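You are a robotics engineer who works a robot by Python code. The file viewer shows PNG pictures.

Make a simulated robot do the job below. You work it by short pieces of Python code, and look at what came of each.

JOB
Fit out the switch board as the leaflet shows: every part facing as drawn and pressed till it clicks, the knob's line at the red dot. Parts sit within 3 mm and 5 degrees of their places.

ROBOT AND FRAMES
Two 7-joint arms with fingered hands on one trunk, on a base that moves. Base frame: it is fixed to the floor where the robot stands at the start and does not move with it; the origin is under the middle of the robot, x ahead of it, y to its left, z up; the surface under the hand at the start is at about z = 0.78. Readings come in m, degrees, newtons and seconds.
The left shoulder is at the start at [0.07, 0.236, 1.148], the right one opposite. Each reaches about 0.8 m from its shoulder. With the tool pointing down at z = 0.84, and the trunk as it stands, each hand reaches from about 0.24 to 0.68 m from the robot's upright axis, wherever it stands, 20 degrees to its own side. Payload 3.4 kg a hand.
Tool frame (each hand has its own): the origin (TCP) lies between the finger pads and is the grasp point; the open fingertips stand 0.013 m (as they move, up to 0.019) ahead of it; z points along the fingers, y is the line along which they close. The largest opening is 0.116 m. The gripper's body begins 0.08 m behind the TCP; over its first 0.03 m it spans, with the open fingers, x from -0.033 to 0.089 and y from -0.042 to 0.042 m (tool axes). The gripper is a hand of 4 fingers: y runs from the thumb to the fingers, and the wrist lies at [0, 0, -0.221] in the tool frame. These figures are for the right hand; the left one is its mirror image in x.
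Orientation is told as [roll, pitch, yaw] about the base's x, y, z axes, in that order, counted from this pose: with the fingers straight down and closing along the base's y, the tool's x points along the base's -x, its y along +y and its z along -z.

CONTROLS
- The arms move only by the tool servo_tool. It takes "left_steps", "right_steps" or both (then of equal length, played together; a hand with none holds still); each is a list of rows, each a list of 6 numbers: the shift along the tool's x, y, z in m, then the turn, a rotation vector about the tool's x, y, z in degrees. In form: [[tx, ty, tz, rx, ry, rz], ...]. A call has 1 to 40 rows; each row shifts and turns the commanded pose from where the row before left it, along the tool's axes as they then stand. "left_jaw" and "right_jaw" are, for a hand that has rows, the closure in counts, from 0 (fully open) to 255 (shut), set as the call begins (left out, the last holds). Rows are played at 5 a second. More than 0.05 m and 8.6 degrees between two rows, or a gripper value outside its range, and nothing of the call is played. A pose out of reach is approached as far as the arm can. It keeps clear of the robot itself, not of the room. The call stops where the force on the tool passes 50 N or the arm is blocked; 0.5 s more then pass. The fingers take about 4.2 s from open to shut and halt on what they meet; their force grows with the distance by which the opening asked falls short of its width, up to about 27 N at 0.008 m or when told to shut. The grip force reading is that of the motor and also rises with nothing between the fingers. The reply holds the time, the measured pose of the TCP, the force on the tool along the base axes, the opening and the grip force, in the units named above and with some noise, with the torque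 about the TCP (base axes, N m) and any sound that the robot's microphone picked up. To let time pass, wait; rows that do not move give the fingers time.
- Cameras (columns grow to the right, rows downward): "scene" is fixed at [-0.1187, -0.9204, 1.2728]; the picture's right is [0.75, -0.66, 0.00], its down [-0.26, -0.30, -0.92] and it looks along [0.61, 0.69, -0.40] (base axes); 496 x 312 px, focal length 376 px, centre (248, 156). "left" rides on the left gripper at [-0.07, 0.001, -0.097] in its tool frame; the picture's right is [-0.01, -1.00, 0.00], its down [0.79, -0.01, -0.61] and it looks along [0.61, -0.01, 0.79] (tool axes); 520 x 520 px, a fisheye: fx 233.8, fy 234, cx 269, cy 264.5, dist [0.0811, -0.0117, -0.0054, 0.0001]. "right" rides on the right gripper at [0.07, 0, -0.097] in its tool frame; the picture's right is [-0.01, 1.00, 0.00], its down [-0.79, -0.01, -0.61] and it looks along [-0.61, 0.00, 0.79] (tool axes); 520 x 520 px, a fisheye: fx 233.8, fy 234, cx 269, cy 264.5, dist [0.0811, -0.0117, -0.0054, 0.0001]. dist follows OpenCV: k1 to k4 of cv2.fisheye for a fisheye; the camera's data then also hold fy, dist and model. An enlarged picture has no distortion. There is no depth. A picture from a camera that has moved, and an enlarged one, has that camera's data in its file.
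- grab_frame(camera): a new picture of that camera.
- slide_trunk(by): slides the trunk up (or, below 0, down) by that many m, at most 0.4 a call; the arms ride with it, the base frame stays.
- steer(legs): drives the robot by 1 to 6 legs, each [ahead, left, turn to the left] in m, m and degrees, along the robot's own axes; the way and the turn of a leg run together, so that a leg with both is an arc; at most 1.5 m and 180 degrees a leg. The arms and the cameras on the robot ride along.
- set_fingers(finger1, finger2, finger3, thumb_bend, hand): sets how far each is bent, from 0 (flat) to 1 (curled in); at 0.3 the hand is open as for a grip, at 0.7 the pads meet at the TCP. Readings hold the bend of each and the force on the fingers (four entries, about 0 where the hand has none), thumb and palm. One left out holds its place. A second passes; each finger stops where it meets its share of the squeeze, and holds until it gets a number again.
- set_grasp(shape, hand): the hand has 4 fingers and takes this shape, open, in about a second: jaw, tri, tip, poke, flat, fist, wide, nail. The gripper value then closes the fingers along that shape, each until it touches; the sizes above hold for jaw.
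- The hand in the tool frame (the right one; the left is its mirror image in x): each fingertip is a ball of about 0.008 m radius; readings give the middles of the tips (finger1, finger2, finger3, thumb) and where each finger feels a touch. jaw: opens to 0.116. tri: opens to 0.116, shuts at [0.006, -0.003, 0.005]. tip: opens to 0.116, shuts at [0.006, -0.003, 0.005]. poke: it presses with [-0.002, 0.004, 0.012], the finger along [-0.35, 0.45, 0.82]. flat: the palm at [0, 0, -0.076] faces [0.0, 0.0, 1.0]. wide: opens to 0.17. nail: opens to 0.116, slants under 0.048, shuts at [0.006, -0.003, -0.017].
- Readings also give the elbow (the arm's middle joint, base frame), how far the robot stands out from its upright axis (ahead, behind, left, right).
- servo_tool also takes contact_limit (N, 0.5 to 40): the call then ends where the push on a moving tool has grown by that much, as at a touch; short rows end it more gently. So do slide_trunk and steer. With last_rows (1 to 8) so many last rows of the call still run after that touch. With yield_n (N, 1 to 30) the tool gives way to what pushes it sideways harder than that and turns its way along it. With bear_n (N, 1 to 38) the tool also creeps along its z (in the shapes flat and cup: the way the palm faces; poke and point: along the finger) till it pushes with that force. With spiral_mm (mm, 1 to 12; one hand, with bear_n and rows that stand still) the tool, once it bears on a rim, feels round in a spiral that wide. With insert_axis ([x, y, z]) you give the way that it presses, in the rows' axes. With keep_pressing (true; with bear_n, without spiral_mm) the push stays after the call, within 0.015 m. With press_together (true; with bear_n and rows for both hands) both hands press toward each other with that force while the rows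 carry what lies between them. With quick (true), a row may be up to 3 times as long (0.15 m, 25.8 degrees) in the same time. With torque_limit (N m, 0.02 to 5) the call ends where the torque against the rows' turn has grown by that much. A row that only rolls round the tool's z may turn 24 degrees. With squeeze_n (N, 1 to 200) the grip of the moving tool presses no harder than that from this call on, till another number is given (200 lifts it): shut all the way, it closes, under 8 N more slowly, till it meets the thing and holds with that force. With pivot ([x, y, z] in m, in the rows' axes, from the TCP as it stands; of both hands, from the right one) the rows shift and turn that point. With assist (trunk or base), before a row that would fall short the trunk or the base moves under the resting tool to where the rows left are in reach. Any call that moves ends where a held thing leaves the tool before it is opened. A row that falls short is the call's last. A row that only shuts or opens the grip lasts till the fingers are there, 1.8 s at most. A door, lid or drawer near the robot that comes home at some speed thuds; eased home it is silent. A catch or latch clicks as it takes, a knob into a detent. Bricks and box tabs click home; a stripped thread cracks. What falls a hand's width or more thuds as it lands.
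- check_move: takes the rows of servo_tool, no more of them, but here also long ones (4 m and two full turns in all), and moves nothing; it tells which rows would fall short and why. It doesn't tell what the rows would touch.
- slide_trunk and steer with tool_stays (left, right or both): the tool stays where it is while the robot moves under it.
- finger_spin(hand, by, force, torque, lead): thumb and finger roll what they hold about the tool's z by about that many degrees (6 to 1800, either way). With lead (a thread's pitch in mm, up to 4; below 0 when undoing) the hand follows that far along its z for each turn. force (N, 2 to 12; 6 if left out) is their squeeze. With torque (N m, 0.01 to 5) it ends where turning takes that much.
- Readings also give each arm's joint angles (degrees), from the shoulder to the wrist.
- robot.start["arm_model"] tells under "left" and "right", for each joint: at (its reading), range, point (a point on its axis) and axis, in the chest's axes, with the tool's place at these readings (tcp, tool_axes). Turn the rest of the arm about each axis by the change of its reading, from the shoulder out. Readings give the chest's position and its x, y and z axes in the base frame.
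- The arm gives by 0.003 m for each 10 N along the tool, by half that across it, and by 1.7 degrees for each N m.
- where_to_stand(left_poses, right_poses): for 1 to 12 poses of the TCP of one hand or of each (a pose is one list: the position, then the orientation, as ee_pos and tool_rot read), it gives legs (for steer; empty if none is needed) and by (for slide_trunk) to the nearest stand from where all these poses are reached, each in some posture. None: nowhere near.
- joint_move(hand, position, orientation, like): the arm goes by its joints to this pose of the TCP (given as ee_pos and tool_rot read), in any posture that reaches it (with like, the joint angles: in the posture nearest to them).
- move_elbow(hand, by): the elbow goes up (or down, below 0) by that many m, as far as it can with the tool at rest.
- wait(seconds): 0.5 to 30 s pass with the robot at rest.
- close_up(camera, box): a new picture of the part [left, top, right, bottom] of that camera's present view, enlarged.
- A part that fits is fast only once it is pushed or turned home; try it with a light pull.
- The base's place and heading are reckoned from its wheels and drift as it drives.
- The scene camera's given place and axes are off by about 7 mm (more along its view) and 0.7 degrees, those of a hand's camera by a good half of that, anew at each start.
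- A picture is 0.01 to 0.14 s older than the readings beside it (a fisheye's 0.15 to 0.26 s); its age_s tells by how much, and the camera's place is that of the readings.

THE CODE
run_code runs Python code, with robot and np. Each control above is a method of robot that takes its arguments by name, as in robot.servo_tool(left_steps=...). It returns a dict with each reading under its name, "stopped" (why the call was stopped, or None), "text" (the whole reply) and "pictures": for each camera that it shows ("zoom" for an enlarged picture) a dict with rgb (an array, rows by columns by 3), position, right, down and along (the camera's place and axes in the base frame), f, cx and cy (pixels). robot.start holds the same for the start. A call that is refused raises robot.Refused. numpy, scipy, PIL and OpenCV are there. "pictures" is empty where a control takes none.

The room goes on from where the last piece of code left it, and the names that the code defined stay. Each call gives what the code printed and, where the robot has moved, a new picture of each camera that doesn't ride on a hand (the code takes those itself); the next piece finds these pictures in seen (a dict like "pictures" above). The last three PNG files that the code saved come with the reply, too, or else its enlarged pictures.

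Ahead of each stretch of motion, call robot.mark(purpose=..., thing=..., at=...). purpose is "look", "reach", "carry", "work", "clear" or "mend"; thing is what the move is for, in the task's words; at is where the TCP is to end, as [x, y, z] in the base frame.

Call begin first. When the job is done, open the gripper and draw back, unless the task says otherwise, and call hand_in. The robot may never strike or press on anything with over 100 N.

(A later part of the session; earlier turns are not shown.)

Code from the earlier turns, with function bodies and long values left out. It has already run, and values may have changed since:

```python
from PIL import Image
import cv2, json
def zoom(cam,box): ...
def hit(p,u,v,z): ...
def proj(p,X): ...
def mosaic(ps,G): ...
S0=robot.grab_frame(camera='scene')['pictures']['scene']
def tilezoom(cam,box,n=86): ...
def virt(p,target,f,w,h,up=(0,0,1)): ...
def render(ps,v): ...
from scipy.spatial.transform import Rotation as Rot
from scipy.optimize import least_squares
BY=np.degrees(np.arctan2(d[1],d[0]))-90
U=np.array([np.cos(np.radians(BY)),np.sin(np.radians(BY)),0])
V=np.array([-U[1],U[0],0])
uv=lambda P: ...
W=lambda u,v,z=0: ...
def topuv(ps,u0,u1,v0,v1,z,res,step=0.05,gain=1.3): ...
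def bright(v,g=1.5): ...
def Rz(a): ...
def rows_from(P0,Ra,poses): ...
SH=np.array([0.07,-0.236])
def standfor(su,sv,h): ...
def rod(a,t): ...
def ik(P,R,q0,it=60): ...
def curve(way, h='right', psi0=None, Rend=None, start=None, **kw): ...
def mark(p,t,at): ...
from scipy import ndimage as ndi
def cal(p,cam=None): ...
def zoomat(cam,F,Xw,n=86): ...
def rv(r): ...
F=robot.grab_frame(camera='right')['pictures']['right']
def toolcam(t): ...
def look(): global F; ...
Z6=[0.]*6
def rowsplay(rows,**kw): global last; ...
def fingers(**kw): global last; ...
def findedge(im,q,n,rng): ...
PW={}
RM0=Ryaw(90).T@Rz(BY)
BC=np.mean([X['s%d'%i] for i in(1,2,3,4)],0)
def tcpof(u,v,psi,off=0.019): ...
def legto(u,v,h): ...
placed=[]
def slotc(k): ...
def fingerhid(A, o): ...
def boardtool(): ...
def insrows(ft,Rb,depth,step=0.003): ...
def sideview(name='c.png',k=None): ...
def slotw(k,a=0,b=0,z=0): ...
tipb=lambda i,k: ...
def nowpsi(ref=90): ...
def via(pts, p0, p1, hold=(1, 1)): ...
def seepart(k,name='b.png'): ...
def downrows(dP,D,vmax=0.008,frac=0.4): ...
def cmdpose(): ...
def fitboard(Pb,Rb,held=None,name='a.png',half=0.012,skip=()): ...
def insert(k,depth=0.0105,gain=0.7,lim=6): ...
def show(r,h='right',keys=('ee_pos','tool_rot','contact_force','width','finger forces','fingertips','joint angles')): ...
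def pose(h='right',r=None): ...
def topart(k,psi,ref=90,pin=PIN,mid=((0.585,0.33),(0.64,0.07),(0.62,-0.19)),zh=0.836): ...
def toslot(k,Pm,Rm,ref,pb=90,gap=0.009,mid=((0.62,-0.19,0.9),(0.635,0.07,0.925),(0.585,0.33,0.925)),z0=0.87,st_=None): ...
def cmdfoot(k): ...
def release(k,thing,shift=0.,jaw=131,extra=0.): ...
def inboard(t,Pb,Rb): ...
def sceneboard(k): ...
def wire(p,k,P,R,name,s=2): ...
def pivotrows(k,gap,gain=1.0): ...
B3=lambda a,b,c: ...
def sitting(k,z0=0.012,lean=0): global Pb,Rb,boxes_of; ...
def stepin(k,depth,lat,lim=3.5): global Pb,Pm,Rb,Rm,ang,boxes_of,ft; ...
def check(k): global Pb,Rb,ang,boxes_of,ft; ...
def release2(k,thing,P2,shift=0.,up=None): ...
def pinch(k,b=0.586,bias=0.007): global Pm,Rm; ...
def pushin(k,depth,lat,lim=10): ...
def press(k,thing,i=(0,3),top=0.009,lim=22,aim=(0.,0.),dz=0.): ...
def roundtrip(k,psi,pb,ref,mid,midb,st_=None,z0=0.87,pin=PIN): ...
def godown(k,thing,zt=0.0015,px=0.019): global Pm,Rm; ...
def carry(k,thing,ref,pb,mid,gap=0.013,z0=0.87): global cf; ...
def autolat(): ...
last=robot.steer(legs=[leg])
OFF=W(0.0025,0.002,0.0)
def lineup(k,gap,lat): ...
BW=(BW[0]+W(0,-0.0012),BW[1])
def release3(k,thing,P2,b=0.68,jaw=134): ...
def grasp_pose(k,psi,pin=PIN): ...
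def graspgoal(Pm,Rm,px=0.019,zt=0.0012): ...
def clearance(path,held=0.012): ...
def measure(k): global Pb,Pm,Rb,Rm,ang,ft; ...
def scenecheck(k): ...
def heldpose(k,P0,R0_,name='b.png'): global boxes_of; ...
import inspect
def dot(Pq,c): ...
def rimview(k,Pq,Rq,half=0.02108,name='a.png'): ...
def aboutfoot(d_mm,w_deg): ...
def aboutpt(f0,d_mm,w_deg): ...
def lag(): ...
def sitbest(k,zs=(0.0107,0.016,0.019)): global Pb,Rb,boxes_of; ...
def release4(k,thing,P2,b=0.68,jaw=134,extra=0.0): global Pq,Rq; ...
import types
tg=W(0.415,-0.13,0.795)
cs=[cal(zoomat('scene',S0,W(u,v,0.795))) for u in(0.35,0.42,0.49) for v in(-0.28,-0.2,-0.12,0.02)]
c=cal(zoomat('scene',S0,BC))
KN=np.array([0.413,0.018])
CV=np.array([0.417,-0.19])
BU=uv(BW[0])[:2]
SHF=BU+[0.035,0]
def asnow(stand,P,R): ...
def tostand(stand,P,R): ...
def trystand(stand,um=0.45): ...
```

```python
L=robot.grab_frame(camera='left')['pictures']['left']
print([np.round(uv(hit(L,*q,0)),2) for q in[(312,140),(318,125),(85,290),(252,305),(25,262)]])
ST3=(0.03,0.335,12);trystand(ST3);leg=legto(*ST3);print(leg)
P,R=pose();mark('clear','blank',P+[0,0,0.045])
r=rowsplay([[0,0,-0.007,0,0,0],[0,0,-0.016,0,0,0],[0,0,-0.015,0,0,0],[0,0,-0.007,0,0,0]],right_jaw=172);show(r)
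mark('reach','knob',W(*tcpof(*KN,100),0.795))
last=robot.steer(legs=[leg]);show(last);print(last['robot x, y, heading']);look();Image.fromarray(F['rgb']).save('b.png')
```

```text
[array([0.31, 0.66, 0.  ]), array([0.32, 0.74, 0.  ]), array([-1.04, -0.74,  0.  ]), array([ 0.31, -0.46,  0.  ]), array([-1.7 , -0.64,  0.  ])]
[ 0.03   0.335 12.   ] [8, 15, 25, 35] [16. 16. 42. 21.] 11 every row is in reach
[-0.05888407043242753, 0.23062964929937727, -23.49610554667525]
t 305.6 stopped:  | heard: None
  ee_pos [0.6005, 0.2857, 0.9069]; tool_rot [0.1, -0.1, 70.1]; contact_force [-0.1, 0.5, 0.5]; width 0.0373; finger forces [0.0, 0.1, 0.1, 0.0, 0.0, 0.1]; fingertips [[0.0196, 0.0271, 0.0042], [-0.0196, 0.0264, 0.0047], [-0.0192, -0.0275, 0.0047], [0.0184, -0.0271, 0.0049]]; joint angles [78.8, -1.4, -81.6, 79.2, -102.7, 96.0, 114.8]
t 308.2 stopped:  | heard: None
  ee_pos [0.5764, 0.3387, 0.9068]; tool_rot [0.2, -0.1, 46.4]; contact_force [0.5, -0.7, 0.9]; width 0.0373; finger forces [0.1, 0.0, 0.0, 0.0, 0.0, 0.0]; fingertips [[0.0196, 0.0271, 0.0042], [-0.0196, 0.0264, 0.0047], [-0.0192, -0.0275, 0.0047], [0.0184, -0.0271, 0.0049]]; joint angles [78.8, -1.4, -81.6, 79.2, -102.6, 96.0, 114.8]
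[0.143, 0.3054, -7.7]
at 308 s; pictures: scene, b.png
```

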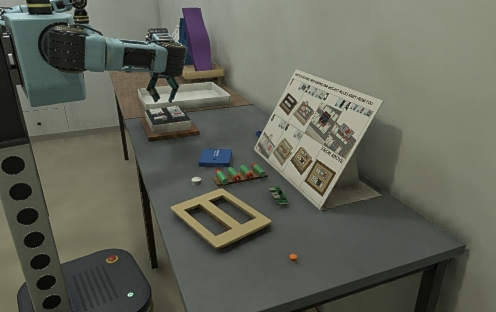

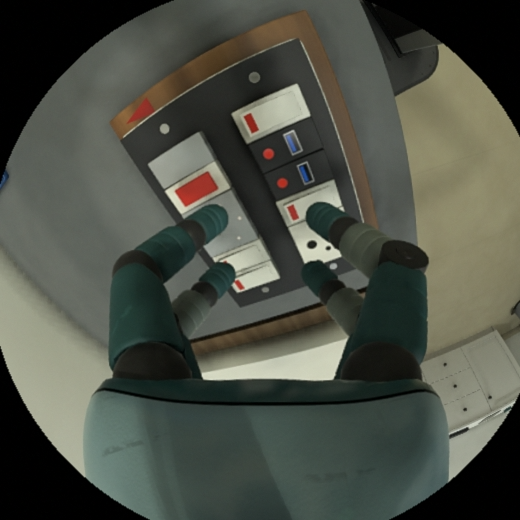

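```python
look();Pb,Rb=fitboard(*boardtool(),half=0.014);Pb,Rb=fitboard(Pb,Rb)
P,R=pose();BWold=BW;yaw=np.degrees(Rot.from_matrix(Rz(BY).T@R@Rb).as_rotvec());print(np.round(uv(P+R@Pb),4),yaw,np.round(uv(BW[0]),4),np.degrees(Rot.from_matrix(Rz(BY).T@BW[1]).as_rotvec()))
c=cal(zoomat('scene',S0,BC));bright(render([c],virt(c,BC+[0,0,0.0],7000,1100,600)),1.6).save('c.png')
cs=[cal(dict(t,cam='scene')) for t in tilezoom('scene',[250,65,388,212])]
a=np.array([0.660,0.782]);b=np.array([0.808,1.043]);s_=np.linspace(1.02,-0.02,900);vs=np.linspace(0.2,-0.25,1300)
G=(a[0]+(b[0]-a[0])*s_)[:,None,None]*U+vs[None,:,None]*V+(a[1]+(b[1]-a[1])*s_)[:,None,None]*np.array([0,0,1.])
Image.fromarray(mosaic(cs,G)).save('b.png')
```

```text
board screws [('s1', 0.03), ('s2', 0.03), ('s3', 0.02), ('s4', 0.03)] edges 214 / 315 shift [-0.19  0.45  0.24] [ 0.03 -0.04 -0.24]
board screws [('s1', 0.02), ('s2', 0.02), ('s3', 0.01), ('s4', 0.03)] edges 217 / 315 shift [ 0.01  0.01 -0.09] [-0.02  0.01 -0.  ]
[0.432  0.5129 0.8379] [ 0.022  -0.0148  0.2713] [0.4324 0.5126 0.8381] [0.     0.     0.0261]
at 308 s; pictures: a.png, c.png, b.png
```

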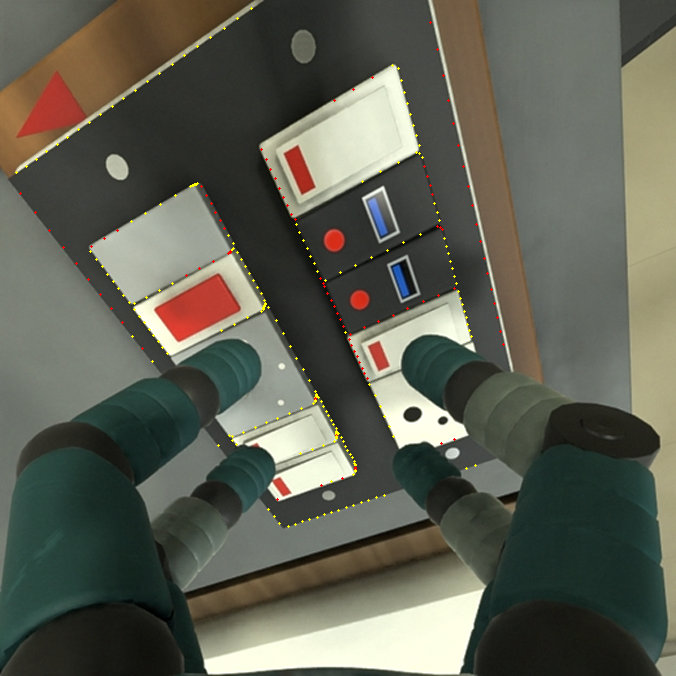

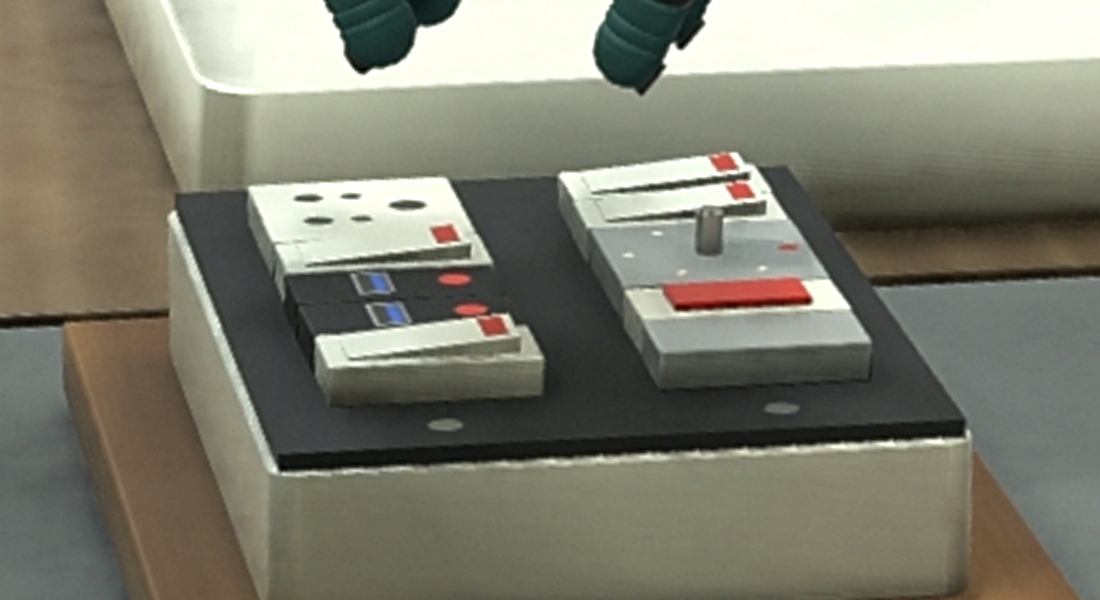

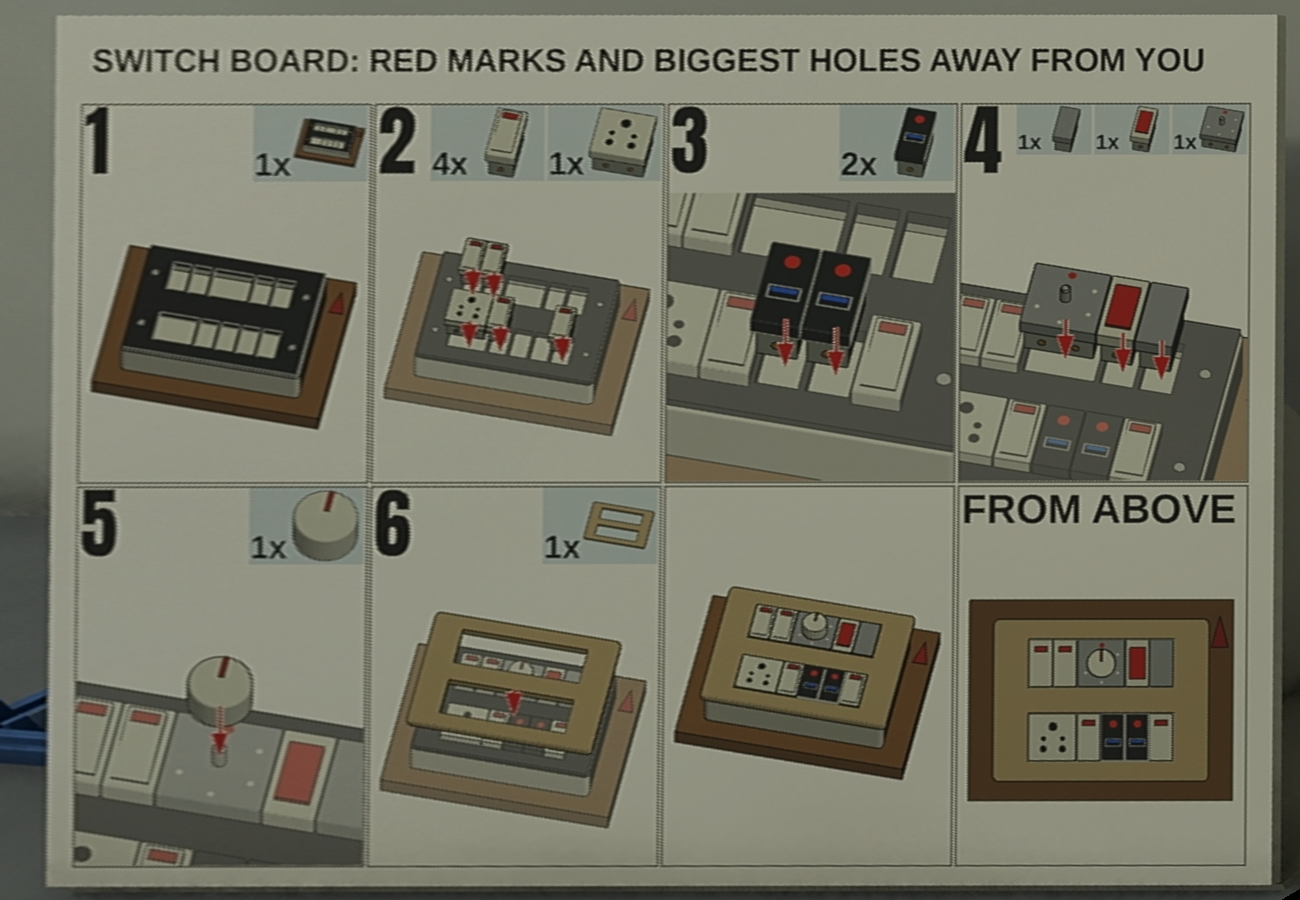

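```python
BW=(P+R@Pb,Rz(BY+0.27))
w2o=lambda X:BW[0]+Rz(0.27)@(X-BC)*[1,1,0]+[0,0,X[2]-BW[0][2]]
KP=w2o(W(0.411,0.018,0.7925));PW['knob']=(KP-OFF,10.)
st_=cmdpose();c=uv(st_[0]);k=tcpof(*uv(KP)[:2],100);p0=nowpsi(90)
path=curve(via([(0.44,0.25,0.90),(*k,0.875),(*k,0.822)],p0,100),psi0=p0,ramp=3,start=st_);rows=rows_from(*st_,path)
t=robot.check_move(right_steps=rows+[[0,0,0.03,0,0,0]])['text'].split('\n')[0];print(len(rows),t,clearance(path))
if t.startswith('every'):
    mark('reach','knob',W(*k,0.795));r=rowsplay(rows+[Z6]*3);show(r);Image.fromarray(F['rgb']).save('a.png')
    P,R=pose();q=proj(toolcam(F),R.T@(KP-P)+[0,0,0.005]);Image.fromarray(zoom('right',[q[0]-43,q[1]-43,q[0]+43,q[1]+43])['rgb']).save('b.png')
```

```text
15 every row is in reach (0.191, 0.365)
t 312.6 stopped:  | heard: None
  ee_pos [0.402, -0.1095, 0.8223]; tool_rot [-0.2, 0.0, 80.4]; contact_force [0.3, 0.1, -0.1]; width 0.0373; finger forces [0.1, 0.1, 0.0, 0.0, 0.1, 0.0]; fingertips [[0.0196, 0.0271, 0.0042], [-0.0196, 0.0264, 0.0047], [-0.0192, -0.0275, 0.0047], [0.0184, -0.0271, 0.0049]]; joint angles [58.0, 98.1, -82.4, 129.7, -102.7, 68.6, 36.2]
at 313 s; pictures: scene, a.png, b.png
```

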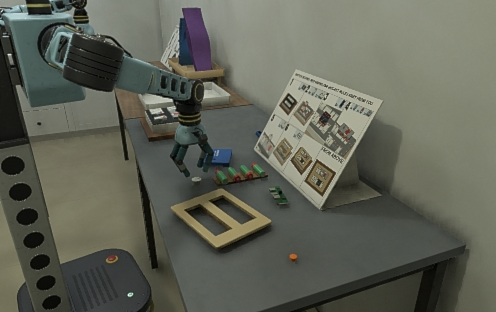

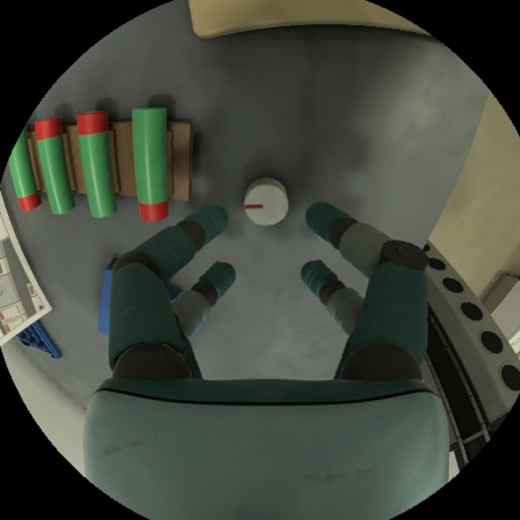

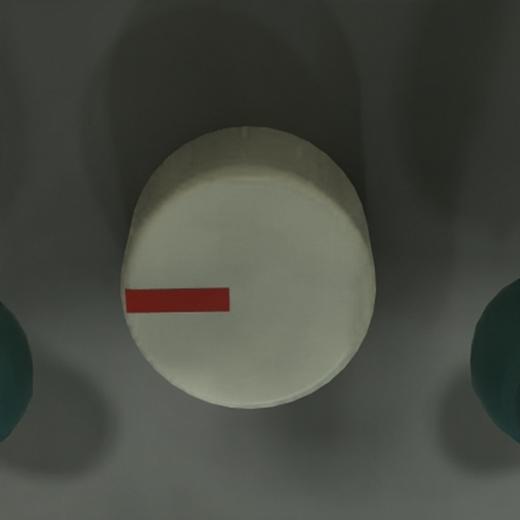

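```python
KD=np.array([0.013,0.014])
def cylsil(o,r,h,rho=0.0008,n=72):
    # silhouette of a rounded cylinder (top centre at the origin, z up) seen from o
    A=[];N=[];ok=[];rr=r-rho
    for z0,sg in((-rho,1),(-h+rho,-1)):
        ph=np.arange(n)*2*np.pi/n;e=np.stack([np.cos(ph),np.sin(ph),0*ph],1);c=e*rr+[0,0,z0];d=o-c;a=(d*e).sum(1);b=d[:,2];L=np.hypot(a,b)
        t=np.arctan2(b,a)-np.sign(b)*np.arccos(rho/L);nn=e*np.cos(t)[:,None]+np.outer(np.sin(t),[0,0,1])
        A.append(c+rho*nn);N.append(nn);ok.append(sg*t>0.01)
    dd=np.hypot(o[0],o[1])
    for s in(-1,1):
        ph=np.arctan2(o[1],o[0])+s*np.arccos(min(1,r/dd));e=np.array([np.cos(ph),np.sin(ph),0]);zs=np.linspace(-0.0015,-h+0.0015,7)
        A.append(e*r+np.outer(zs,[0,0,1]));N.append(np.tile(e,(7,1)));ok.append(np.full(7,dd>r))
    return np.vstack(A),np.vstack(N),np.concatenate(ok)
def fitshape(ps,fn,P0,R0_,d0,free,rngs,prior,name='b.png',span=0.045,mask=None,size=(560,460)):
    x=np.r_[np.zeros(6),d0];free=list(free);ims=[np.log(p['rgb'].astype(np.float32)+25)*90 for p in ps]
    def pts(x,p):
        R=rv(x[3:6])@R0_;P=P0+x[:3];A,N,ok=fn(R.T@(p['position']-P),*x[6:]);return P+A@R.T,N@R.T,ok
    for rg in rngs:
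        M=[]
        for p,im in zip(ps,ims):
            A,N,ok=pts(x,p);q=proj(p,A);n=proj(p,A+N*1e-4)-q;sc=np.linalg.norm(n,axis=1);n/=sc[:,None];h_,w_=im.shape[:2]
            ok=ok&(q[:,0]>4)&(q[:,1]>4)&(q[:,0]<w_-4)&(q[:,1]<h_-4)&((A-p['position'])@p['along']>0)
            if mask is not None: ok=ok&~mask(A,p['position'])
            sc=np.median(sc[ok] if ok.any() else sc)*1e4;q=np.nan_to_num(q).clip(-100,3000)
            e,ok2=findedge(im,q,n,max(2.5,round(rg*sc)));M.append((e,n,ok&ok2,sc))
        def f(y):
            xx=x.copy();xx[free]=y;r=[(((proj(p,pts(xx,p)[0])-e)*n).sum(1)/sc*1e3)[ok]*p.get('wt',1) for p,(e,n,ok,sc) in zip(ps,M)]
            return np.concatenate(r+[xx[:6]/prior])
        s=least_squares(f,x[free],x_scale=0.001,loss='cauchy',f_scale=rg*150,max_nfev=20);x[free]=s.x
    if name:
        out=[]
        for p,(e,n,ok,sc) in zip(ps,M):
            if not ok.any(): continue
            q=proj(p,pts(x,p)[0]);c=q[ok].mean(0);k=size[0]/(sc*span)
            if span>0.2: k=size[0]/p['rgb'].shape[1];c=np.array(p['rgb'].shape[1::-1])/2
            m_=np.array(size)/2;im=cv2.warpAffine((p['rgb']*1.4).clip(0,255).astype(np.uint8),np.float32([[k,0,m_[0]-k*(c[0]-.5)],[0,k,m_[1]-k*(c[1]-.5)]]),size,flags=cv2.INTER_CUBIC)
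            for a,b in zip(q[ok],e[ok]): cv2.circle(im,tuple(np.round((a-c)*k+m_).astype(int).tolist()),1,(0,255,255) if np.linalg.norm(a-b)/sc<0.0002 else (255,0,0),-1)
            out.append(im)
        if len(out)>2:
            out+=[out[0]*0]*(-len(out)%3);Image.fromarray(np.vstack([np.hstack(out[i:i+3]) for i in range(0,len(out),3)])).save(name)
        else: Image.fromarray(np.hstack(out)).save(name)
    print('fit n %d med %.3f mm, inl %.2f'%(len(s.fun),np.median(np.abs(s.fun)),np.mean(np.abs(s.fun)<0.15)),np.round(x[6:]*1e3,2))
    return P0+x[:3],rv(x[3:6])@R0_,x[6:]
def knobline(p,Pk,Rk):
    a=np.arange(-130,131)*1e-4;G=Pk+a[:,None,None]*Rk[:,0]+a[None,:,None]*Rk[:,1];im=mosaic([p],G).astype(float)
    mk=(im[...,0]>1.6*im[...,1])&(np.hypot(a[:,None],a[None])<0.0126);X=np.stack([a[i] for i in np.nonzero(mk)],1);c=X.mean(0);e=np.linalg.eigh(np.cov(X.T))[1][:,1];e*=np.sign(e@c)
    a1,a2=np.degrees(np.arctan2(e[1],e[0])),np.degrees(np.arctan2(c[1],c[0]));print('line: along %.2f, by centroid %.2f, area %.1f'%(a1,a2,len(X)*0.01));return Rk@Rz((a1+a2)/2)
def knobzoom(Pk):
    q=proj(toolcam(F),Pk+[0,0,0.005]);return toolcam(zoom('right',[q[0]-48,q[1]-48,q[0]+48,q[1]+48]))
def seeknob(P0,R0_,free=range(5),prior=(.02,.02,.02,.5,.5,.01),extra=(),rngs=(0.003,0.002,0.001,0.0006,0.0005)):
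    hv=knobzoom(P0);Pk,Rk,d=fitshape([hv]+list(extra),cylsil,P0,R0_,KD,free,rngs,np.array(prior),mask=fingerhid);Rk=knobline(hv,Pk,Rk)
    print('knob top',np.round(Pk*1e3,2),np.round(np.degrees(Rot.from_matrix(Rk@RM0.T).as_rotvec()),2),'bottom',np.round((Pk-Rk[:,2]*KD[1])*1e3,2));return Pk,Rk
Kw=W(0.411,0.018,0.7925);c=cal(zoomat('scene',S0,Kw));sv=render([c],virt(c,Kw-[0,0,0.007],7000,500,400))
Ps,Rs_,d=fitshape([sv],cylsil,Kw,np.eye(3),KD,[0,1,2,6,7],(0.002,0.001,0.0006),np.array([.002,.002,.02,1,1,1]),name='c.png');print(uv(Ps))
P,R=pose();hv=knobzoom(R.T@(KP-P))
Pk,Rk,d=fitshape([hv],cylsil,R.T@(KP-P),R.T@Rz(BY+10),KD,[0,1,6,7],(0.003,0.002,0.001,0.0006),np.array([.02,.02,.02,1,1,1]));print(Pk*1e3);Rk=knobline(hv,Pk,Rk)
```

```text
fit n 90 med 0.076 mm, inl 0.78 [13.64 14.18]
[0.4126 0.0185 0.7911]
fit n 91 med 0.017 mm, inl 0.99 [13.45 13.91]
[15.2543 -0.6941 30.3077]
line: along 0.25, by centroid 3.06, area 26.4
at 313 s; pictures: c.png, b.png
```

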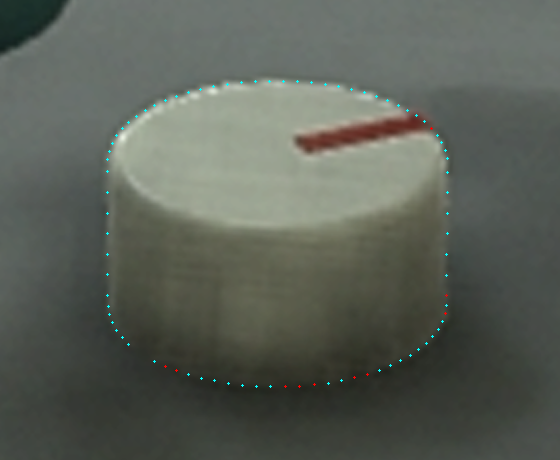

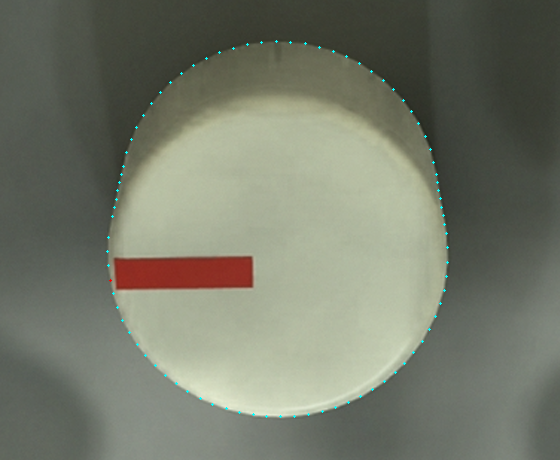

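```python
KD=np.array([0.0135,0.014])
P_,R_,d=fitshape([hv],cylsil,Pk,R.T@Rz(BY+10),np.r_[KD,0.0008],[0,1,2,8],(0.001,0.0006),np.array([.02,.02,.02,1,1,1]),name=None);print(P_*1e3,uv(P+R@P_));knobline(hv,P_,R_)
RHO=float(np.clip(d[2],0.0005,0.0015));KD=np.r_[KD,RHO]
exec(inspect.getsource(knobline).replace("Rz((a1+a2)/2)","Rz(a1)"))
Pk,Rk=P_,knobline(hv,P_,R_)
TILT=rod([0,1,0],np.radians(-2));dP,D=graspgoal(Pk,Rk,px=0.0192,zt=0.002);print(dP,np.degrees(Rot.from_matrix(D).as_rotvec()),'idle tips higher by',(R@D@np.array([-0.038,0,0]))[2]);TILT=np.eye(3)
mark('reach','knob',P+R@dP);dP=dP+R.T@(P-cmdpose()[0])*[0.9,0.9,0.5]
r=rowsplay(downrows(dP,D,0.005)+[Z6]*2,contact_limit=3.5);show(r)
P,R=pose();Pk,Rk=seeknob(np.array([0.0192,0,0.002]),R.T@Rz(BY+10),free=[0,1,2])
c=cal(zoomat('scene',S0,Kw));bright(render([c],virt(c,Kw,6000,800,500)),1.6).save('c.png')
```

```text
fit n 91 med 0.015 mm, inl 0.99 [13.5  14.    0.84]
[15.0544 -0.7008 30.7547] [0.418  0.019  0.7921]
line: along 0.33, by centroid 3.04, area 26.5
line: along 0.33, by centroid 3.04, area 26.5
[-0.0041 -0.0006  0.0281] [-0.1332 -1.9851 -0.2646] idle tips higher by 0.0013291454223293719
t 314.5 stopped:  | heard: None
  ee_pos [0.4034, -0.1044, 0.7946]; tool_rot [0.1, -2.0, 80.3]; contact_force [0.5, -0.1, 0.8]; width 0.0373; finger forces [0.0, 0.1, 0.0, 0.0, 0.1, 0.1]; fingertips [[0.0196, 0.0271, 0.0042], [-0.0196, 0.0264, 0.0047], [-0.0192, -0.0275, 0.0047], [0.0184, -0.0271, 0.0049]]; joint angles [55.4, 95.4, -84.6, 126.6, -104.1, 64.0, 36.1]
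fit n 90 med 0.023 mm, inl 1.00 [13.5  14.    0.84]
line: along 0.01, by centroid 3.54, area 27.4
knob top [20.35  1.27  2.48] [0.06 1.79 0.01] bottom [20.79  1.26 16.47]
at 315 s; pictures: scene, b.png, c.png
```

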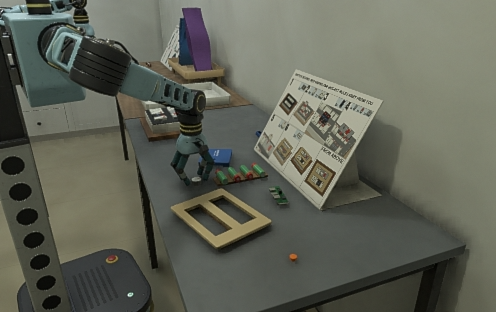

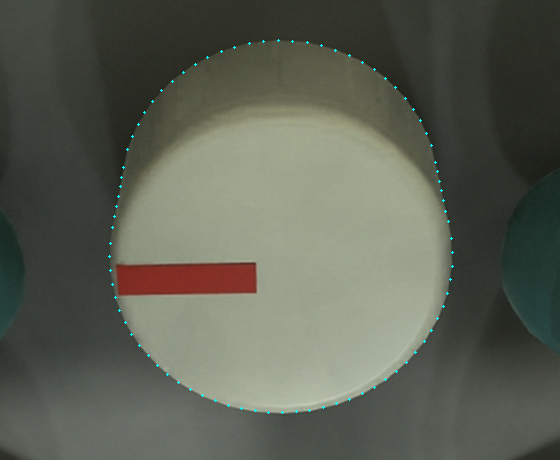

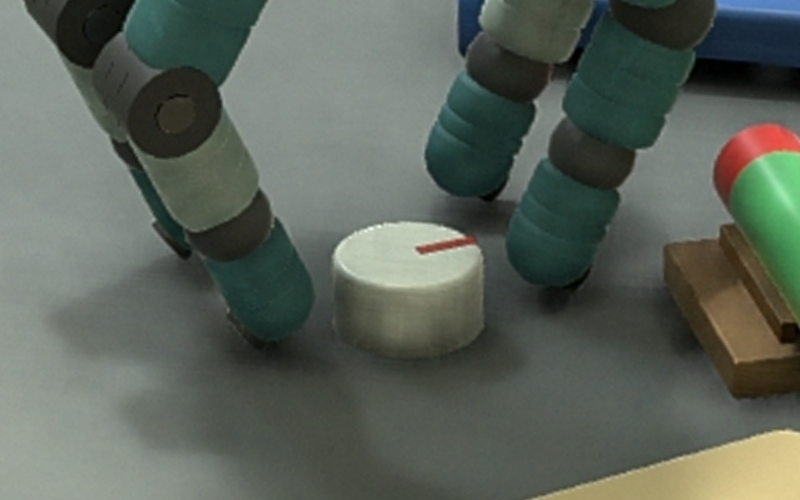

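```python
P,R=pose();e=R.T@(cmdpose()[0]-P);print(e*1e3)
mv=np.array([0.0013,0.0003,0.0008])-0.5*e
r=rowsplay([list(mv)+[0,0,0]]);show(r,keys=('ee_pos','contact_force','finger forces'))
P1,R1=pose();Pe=R1.T@(P+R@Pk-P1);print(Pe*1e3)
if abs(Pe[0]-0.019)<0.0011 and Pe[2]<0.0027:
    b,bias=0.648,0.016
    r=fingers(finger1=b+bias-Pe[1]*6.9,thumb_bend=b-bias+Pe[1]*6.9);show(r);print(r['right_touch'])
Pk,Rk=seeknob(Pe,Rk)
c=cal(zoomat('scene',S0,Kw));bright(render([c],virt(c,Kw,6000,800,500)),1.6).save('c.png')
```

```text
[ 0.1548 -0.0444  0.1522]
t 315.0 stopped:  | heard: None
  ee_pos [0.403, -0.1046, 0.7944]; contact_force [-0.6, 0.2, 1.4]; finger forces [0.1, 0.0, 0.1, 0.0, 1.6, 0.0]
[19.9471  1.6362  2.0721]
t 315.8 stopped:  | heard: None
  ee_pos [0.4027, -0.1052, 0.7946]; tool_rot [0.1, -1.7, 80.2]; contact_force [-0.5, 0.3, 4.1]; width 0.0227; finger forces [9.6, 0.0, 0.1, 0.1, 5.4, 0.0]; fingertips [[0.0197, 0.0199, 0.0059], [-0.0196, 0.0264, 0.0047], [-0.0192, -0.0275, 0.0047], [0.0198, -0.0179, 0.0066]]; joint angles [55.4, 95.4, -84.5, 126.5, -104.0, 64.2, 35.9]
[[0.0208, 0.0165, 0.0081], None, None, [0.0195, -0.013, 0.0054]]
fit n 58 med 0.016 mm, inl 1.00 [13.5  14.    0.84]
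line: along -0.79, by centroid 3.46, area 26.7
knob top [21.32  1.01  1.36] [1.68 1.47 0.83] bottom [21.69  0.6  15.35]
at 316 s; pictures: scene, b.png, c.png
```

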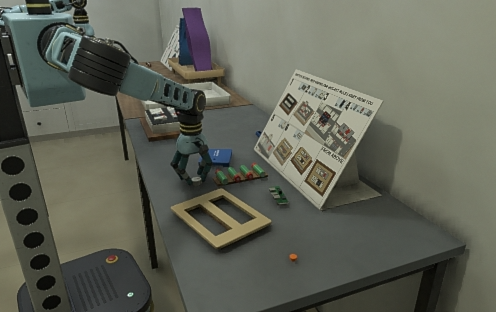

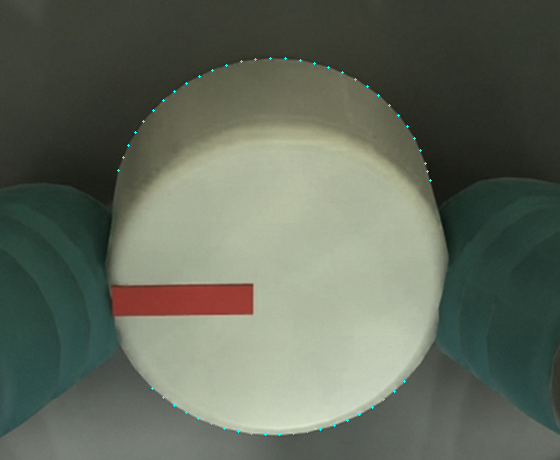

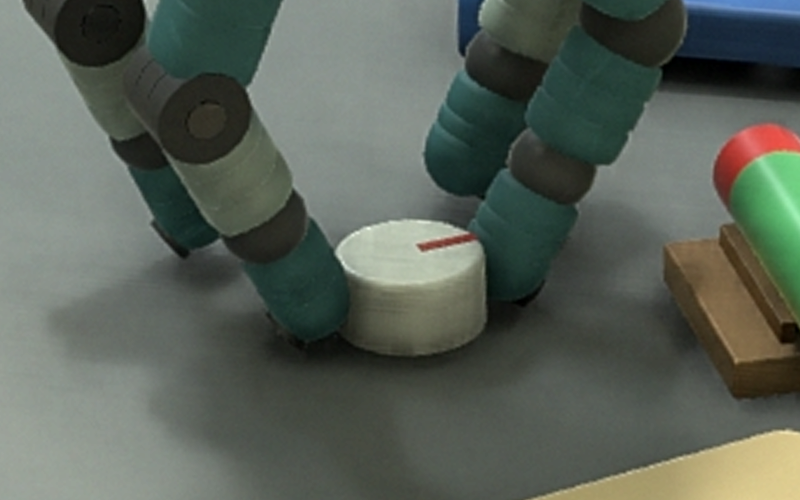

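```python
st_=cmdpose();c=uv(st_[0]);Rt=BW[1]@Rk.T;g=uv(slotw('dim',0,0,0.019+0.007+0.014)-Rt@Pk)
path=curve(via([(c[0],c[1],0.87),(0.45,0.25,0.915),(g[0],g[1],0.915),tuple(g)],100,90),psi0=100,ramp=4,start=st_,Rend=Rt);rows=rows_from(*st_,path)
t=robot.check_move(right_steps=rows+[[0,0,0.02,0,0,0]])['text'].split('\n')[0];print(len(rows),t)
def knobrep(Pk,Rk):
    f=Rb.T@(Pk-Rk[:,2]*0.014-Pb)-slotc('dim')-[0,0,0.009];a=np.degrees(Rot.from_matrix(Rb.T@Rk).as_rotvec());print('knob bottom from dimmer face (u,v,z)',np.round(f*1e3,2),'lean/turn',np.round(a,2));return f,a
def knobside(name='c.png'):
    c=cal(zoomat('scene',S0,BC+[0,0,0.015]));bright(render([c],virt(c,BC+Rz(BY)@slotc('dim')+[0,0,0.02],13000,900,560)),1.7).save(name)
if t.startswith('every'):
    mark('carry','knob',path[-1][0]-[0,0,0.014]);r=rowsplay(rows+[Z6]*3);show(r)
    tp=r['right_fingertips'];Pk,Rk=seeknob(np.array([Pk[0],(tp[0][1]+tp[3][1])/2,Pk[2]]),Rk);Pb,Rb=fitboard(*boardtool(),skip=['dim']);fk_,ak=knobrep(Pk,Rk);knobside()
```

```text
17 every row is in reach
t 320.5 stopped:  | heard: None
  ee_pos [0.6201, 0.3467, 0.8796]; tool_rot [1.7, -1.4, 71.3]; contact_force [-0.4, 0.6, -0.5]; width 0.0226; finger forces [5.9, 0.1, 0.0, 0.1, 5.8, 0.0]; fingertips [[0.0188, 0.0186, 0.0077], [-0.0196, 0.0264, 0.0047], [-0.0192, -0.0275, 0.0047], [0.0198, -0.0179, 0.0066]]; joint angles [78.6, -6.8, -83.6, 62.5, -101.7, 90.4, 79.3]
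fit n 58 med 0.022 mm, inl 0.93 [13.5  14.    0.84]
line: along 0.50, by centroid 5.34, area 27.2
knob top [21.41  0.41  2.32] [3.12 0.86 0.36] bottom [21.62 -0.35 16.3 ]
board screws [('s1', 0.01), ('s2', 0.02), ('s4', 0.04)] edges 129 / 238 shift [-0.13 -0.1   0.1 ] [-0.03  0.04  0.05]
knob bottom from dimmer face (u,v,z) [-0.75  2.08 16.14] lean/turn [ 0.4  -1.35  0.47]
at 321 s; pictures: scene, b.png, a.png, c.png
```

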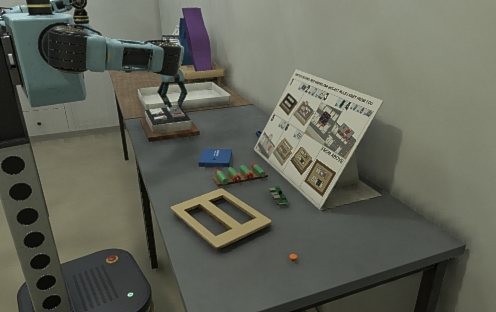

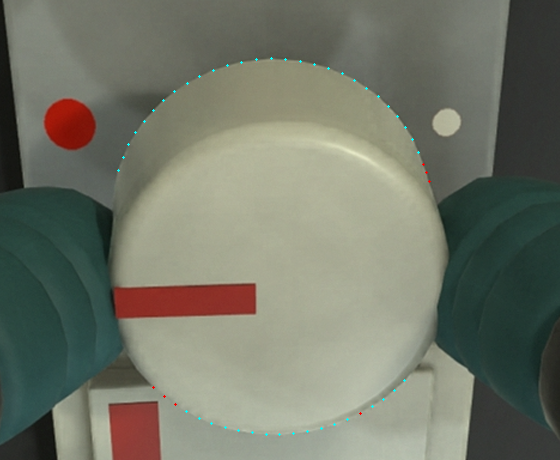

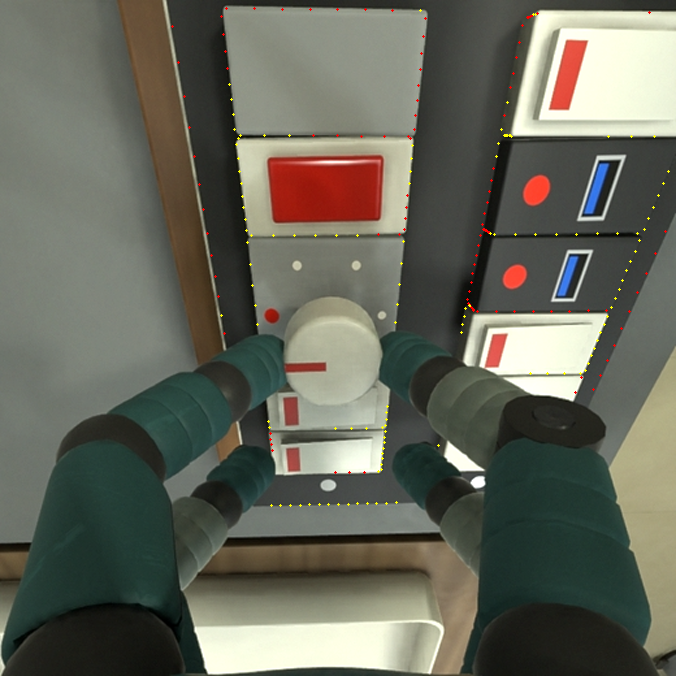

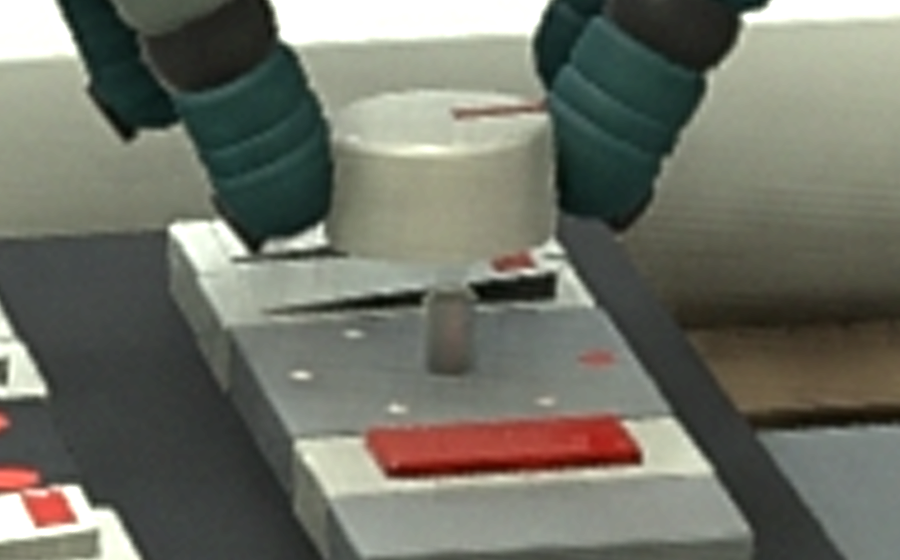

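```python
def dimdots():
    ctr=Pb+Rb@(slotc('dim')+[0,0,0.009]);q=proj(toolcam(F),ctr);hv=inboard(toolcam(zoom('right',[q[0]-50,q[1]-50,q[0]+50,q[1]+50])),Pb,Rb);out=[]
    for an in(0,180,240,300):
        c0=0.018*np.array([np.cos(np.radians(an)),np.sin(np.radians(an)),0]);a=np.arange(-32,33)*1e-4;G=slotc('dim')+[0,0,0.0091]+c0+a[:,None,None]*[1,0,0]+a[None,:,None]*[0,1,0];im=mosaic([hv],G).astype(float)
        s=im[...,0]-im[...,1] if an==0 else im.mean(2);mk=s>(np.median(s)+s[32,32])/2;lab,_=ndi.label(mk);c=ndi.center_of_mass(lab==lab[32,32]);out.append(c0[:2]*1e3+(np.array(c)-32)*0.1)
    print('dots',np.round(out,2).tolist());return (out[0]+out[1])/2
dc=dimdots()
def klag():
    P,R=pose();Pc,Rc_=cmdpose();f0=Pk-Rk[:,2]*0.014;d=uv(Pc+Rc_@f0-P-R@f0)*1e3;print('cmd-meas',np.round(d,2));return d
def kcheck():
    global Pk,Rk,Pb,Rb,fk_,ak
    look();Pk,Rk=seeknob(Pk,Rk,rngs=(0.0015,0.001,0.0006,0.0005));Pb,Rb=fitboard(*boardtool(),skip=['dim']);fk_,ak=knobrep(Pk,Rk);knobside();print('force uvz',np.round(uv(np.array(last.get('right_mean force',last['right_contact_force']))),1));return klag()
d=klag();mv=np.r_[dc-fk_[:2]*1e3-0.5*d[:2],11.3-fk_[2]*1e3-0.6*d[2]];print(mv)
if np.abs(dc).max()<0.8:
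    f0=Pk-Rk[:,2]*0.014
    r=rowsplay(aboutpt(f0,mv*[0.7,0.7,0.4],-ak*0.6)+aboutpt(f0,mv*[0.3,0.3,0.6],-ak*0.4)+[Z6]*3);show(r,keys=('ee_pos','finger forces'));d=kcheck();dc=dimdots()
```

```text
dots [[17.59, -0.01], [-17.61, 0.17], [-8.81, -15.02], [8.75, -15.09]]
cmd-meas [ 1.53 -2.25 -0.17]
[-0.0192 -0.874  -4.738 ]
t 321.6 stopped:  | heard: None
  ee_pos [0.6214, 0.3446, 0.8752]; finger forces [5.8, 0.0, 0.0, 0.0, 5.9, 0.1]
fit n 57 med 0.018 mm, inl 1.00 [13.5  14.    0.84]
line: along -0.05, by centroid 4.59, area 26.6
knob top [21.45  0.47  2.17] [3.41 0.85 0.41] bottom [21.66 -0.36 16.14]
board screws [('s1', 0.01), ('s2', 0.01), ('s4', 0.02)] edges 119 / 227 shift [-0.16 -0.11  0.26] [ 0.04 -0.   -0.02]
knob bottom from dimmer face (u,v,z) [-0.08 -0.61 12.3 ] lean/turn [-0.06 -0.59 -0.22]
force uvz [ 0.2 -0.2  0. ]
cmd-meas [ 0.6  -0.48 -0.85]
dots [[17.52, -0.12], [-17.65, 0.26], [-8.86, -14.95], [8.72, -15.02]]
at 322 s; pictures: scene, b.png, a.png, c.png
```

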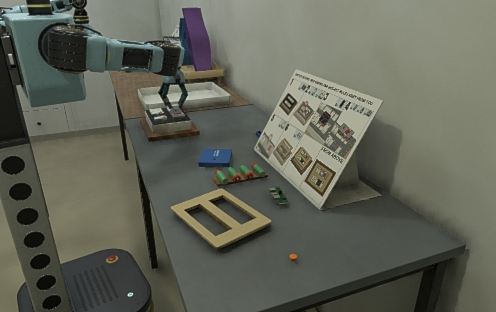

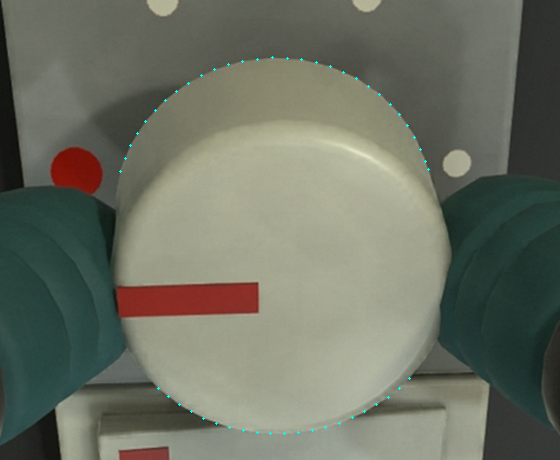

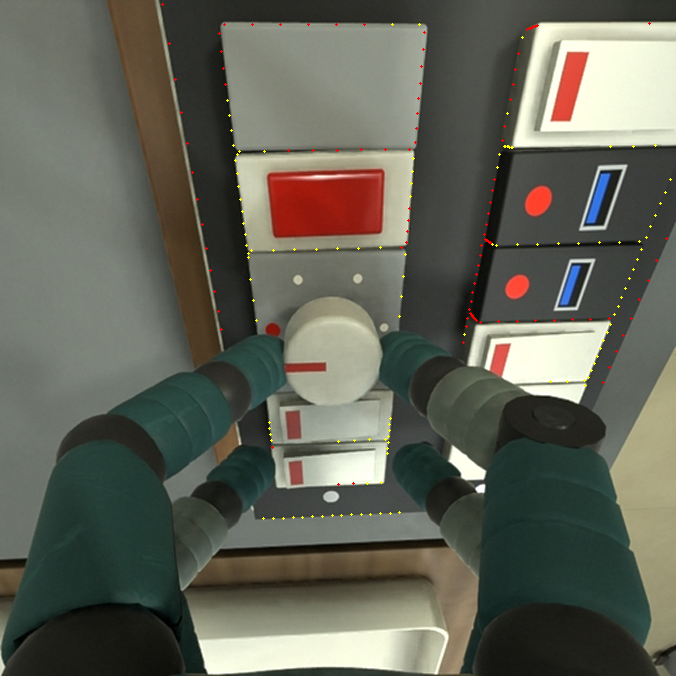

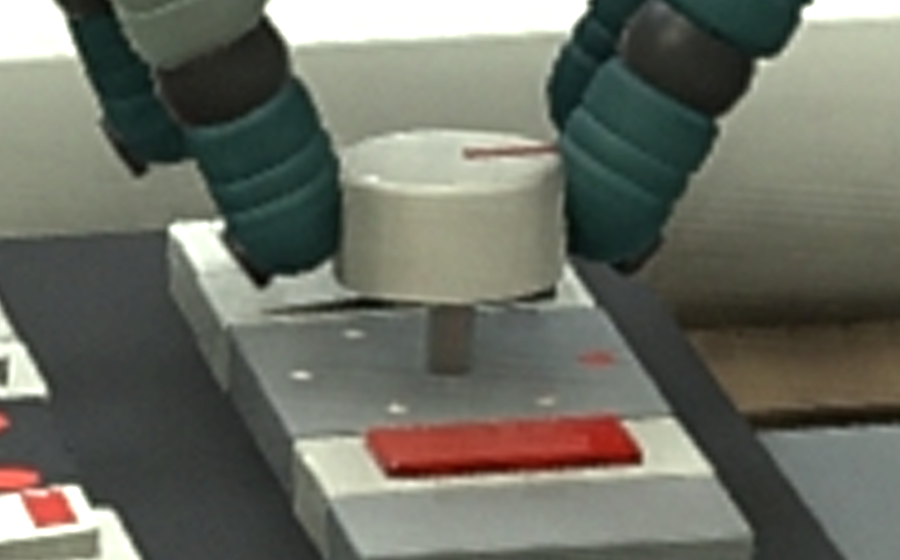

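```python
r=rowsplay([B3(-0.3,0.95,-0.6),B3(0,0,-1.0),B3(0,0,-1.4),B3(0,0,-1.6),B3(0,0,-1.8)]+[Z6]*3,contact_limit=3);show(r,keys=('ee_pos','finger forces','fingertips'));d=kcheck()
```

```text
t 323.4 stopped:  | heard: None
  ee_pos [0.6214, 0.3431, 0.8677]; finger forces [6.0, 0.1, 0.0, 0.1, 5.6, 0.0]; fingertips [[0.0188, 0.0186, 0.0077], [-0.0196, 0.0264, 0.0047], [-0.0192, -0.0275, 0.0047], [0.0198, -0.0179, 0.0066]]
fit n 57 med 0.012 mm, inl 1.00 [13.5  14.    0.84]
line: along -0.23, by centroid 4.68, area 26.4
knob top [21.3   0.5   2.21] [3.4  2.88 0.58] bottom [22.01 -0.33 16.16]
board screws [('s1', 0.03), ('s2', 0.0), ('s4', 0.02)] edges 107 / 220 shift [ 0.22 -0.56  0.99] [ 0.03 -0.04  0.06]
knob bottom from dimmer face (u,v,z) [ 0.31 -0.17  5.31] lean/turn [-2.02 -0.46 -0.37]
force uvz [-0.3 -0.1 -0.4]
cmd-meas [-0.59  0.09  0.38]
at 323 s; pictures: scene, b.png, a.png, c.png
```

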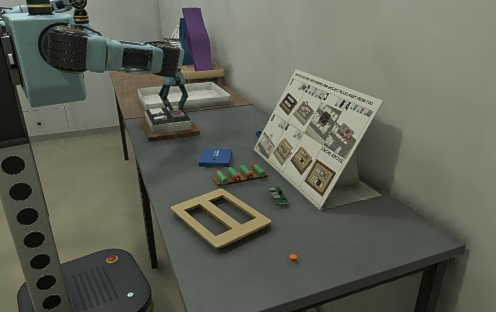

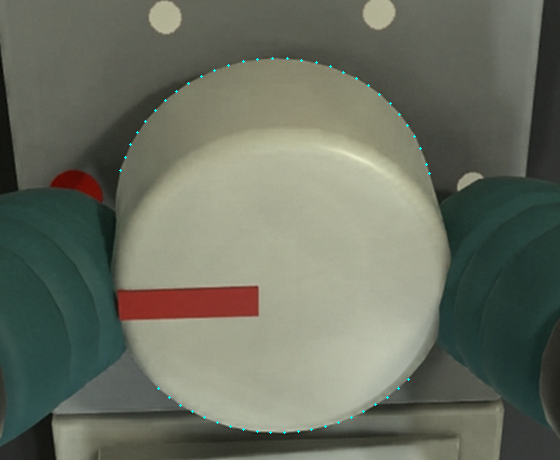

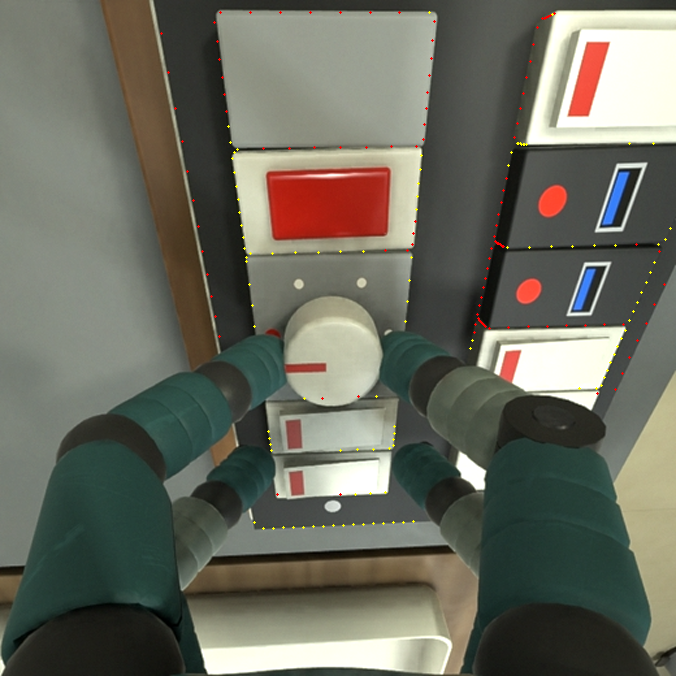

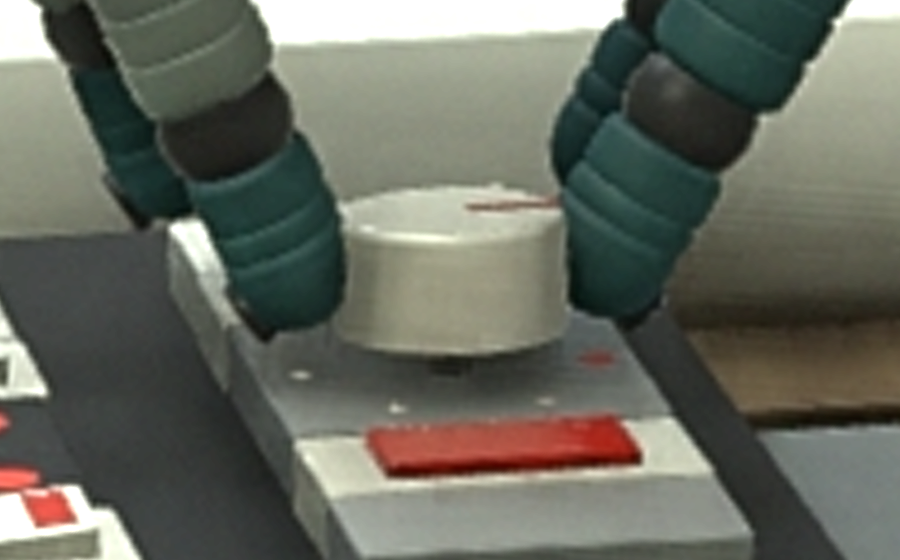

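```python
mark('work','knob',pose()[0]-[0,0,0.004])
r=rowsplay([B3(0.1,-0.15,-1.4)]+[B3(0,0,-1.4)]*4+[Z6]*3,contact_limit=8);show(r,keys=('ee_pos','finger forces','fingertips','touch'));d=kcheck()
```

```text
t 325.3 stopped: stopped in row 7 (right hand): the force on the tool changed by as much as  | heard: None
  ee_pos [0.6217, 0.3438, 0.8652]; finger forces [6.3, 0.0, 0.0, 0.1, 6.0, 0.0]; fingertips [[0.0188, 0.0186, 0.0077], [-0.0196, 0.0264, 0.0047], [-0.0192, -0.0275, 0.0047], [0.0198, -0.0179, 0.0066]]; touch [[0.0196, 0.0137, 0.0055], None, None, [0.019, -0.0134, 0.0055]]
fit n 57 med 0.018 mm, inl 1.00 [13.5  14.    0.84]
line: along 0.01, by centroid 3.51, area 27.4
knob top [21.39  0.98  1.84] [3.32 0.81 0.62] bottom [21.6   0.17 15.82]
board screws [('s1', 0.02), ('s2', 0.0), ('s4', 0.02)] edges 102 / 212 shift [-0.31  0.53 -0.01] [ 0.03 -0.01 -0.04]
knob bottom from dimmer face (u,v,z) [ 0.44 -0.23  1.66] lean/turn [-0.18 -0.49 -0.5 ]
force uvz [-0.2 -0.   7.7]
cmd-meas [ 0.94 -0.31 -0.91]
at 325 s; pictures: scene, b.png, a.png, c.png
```

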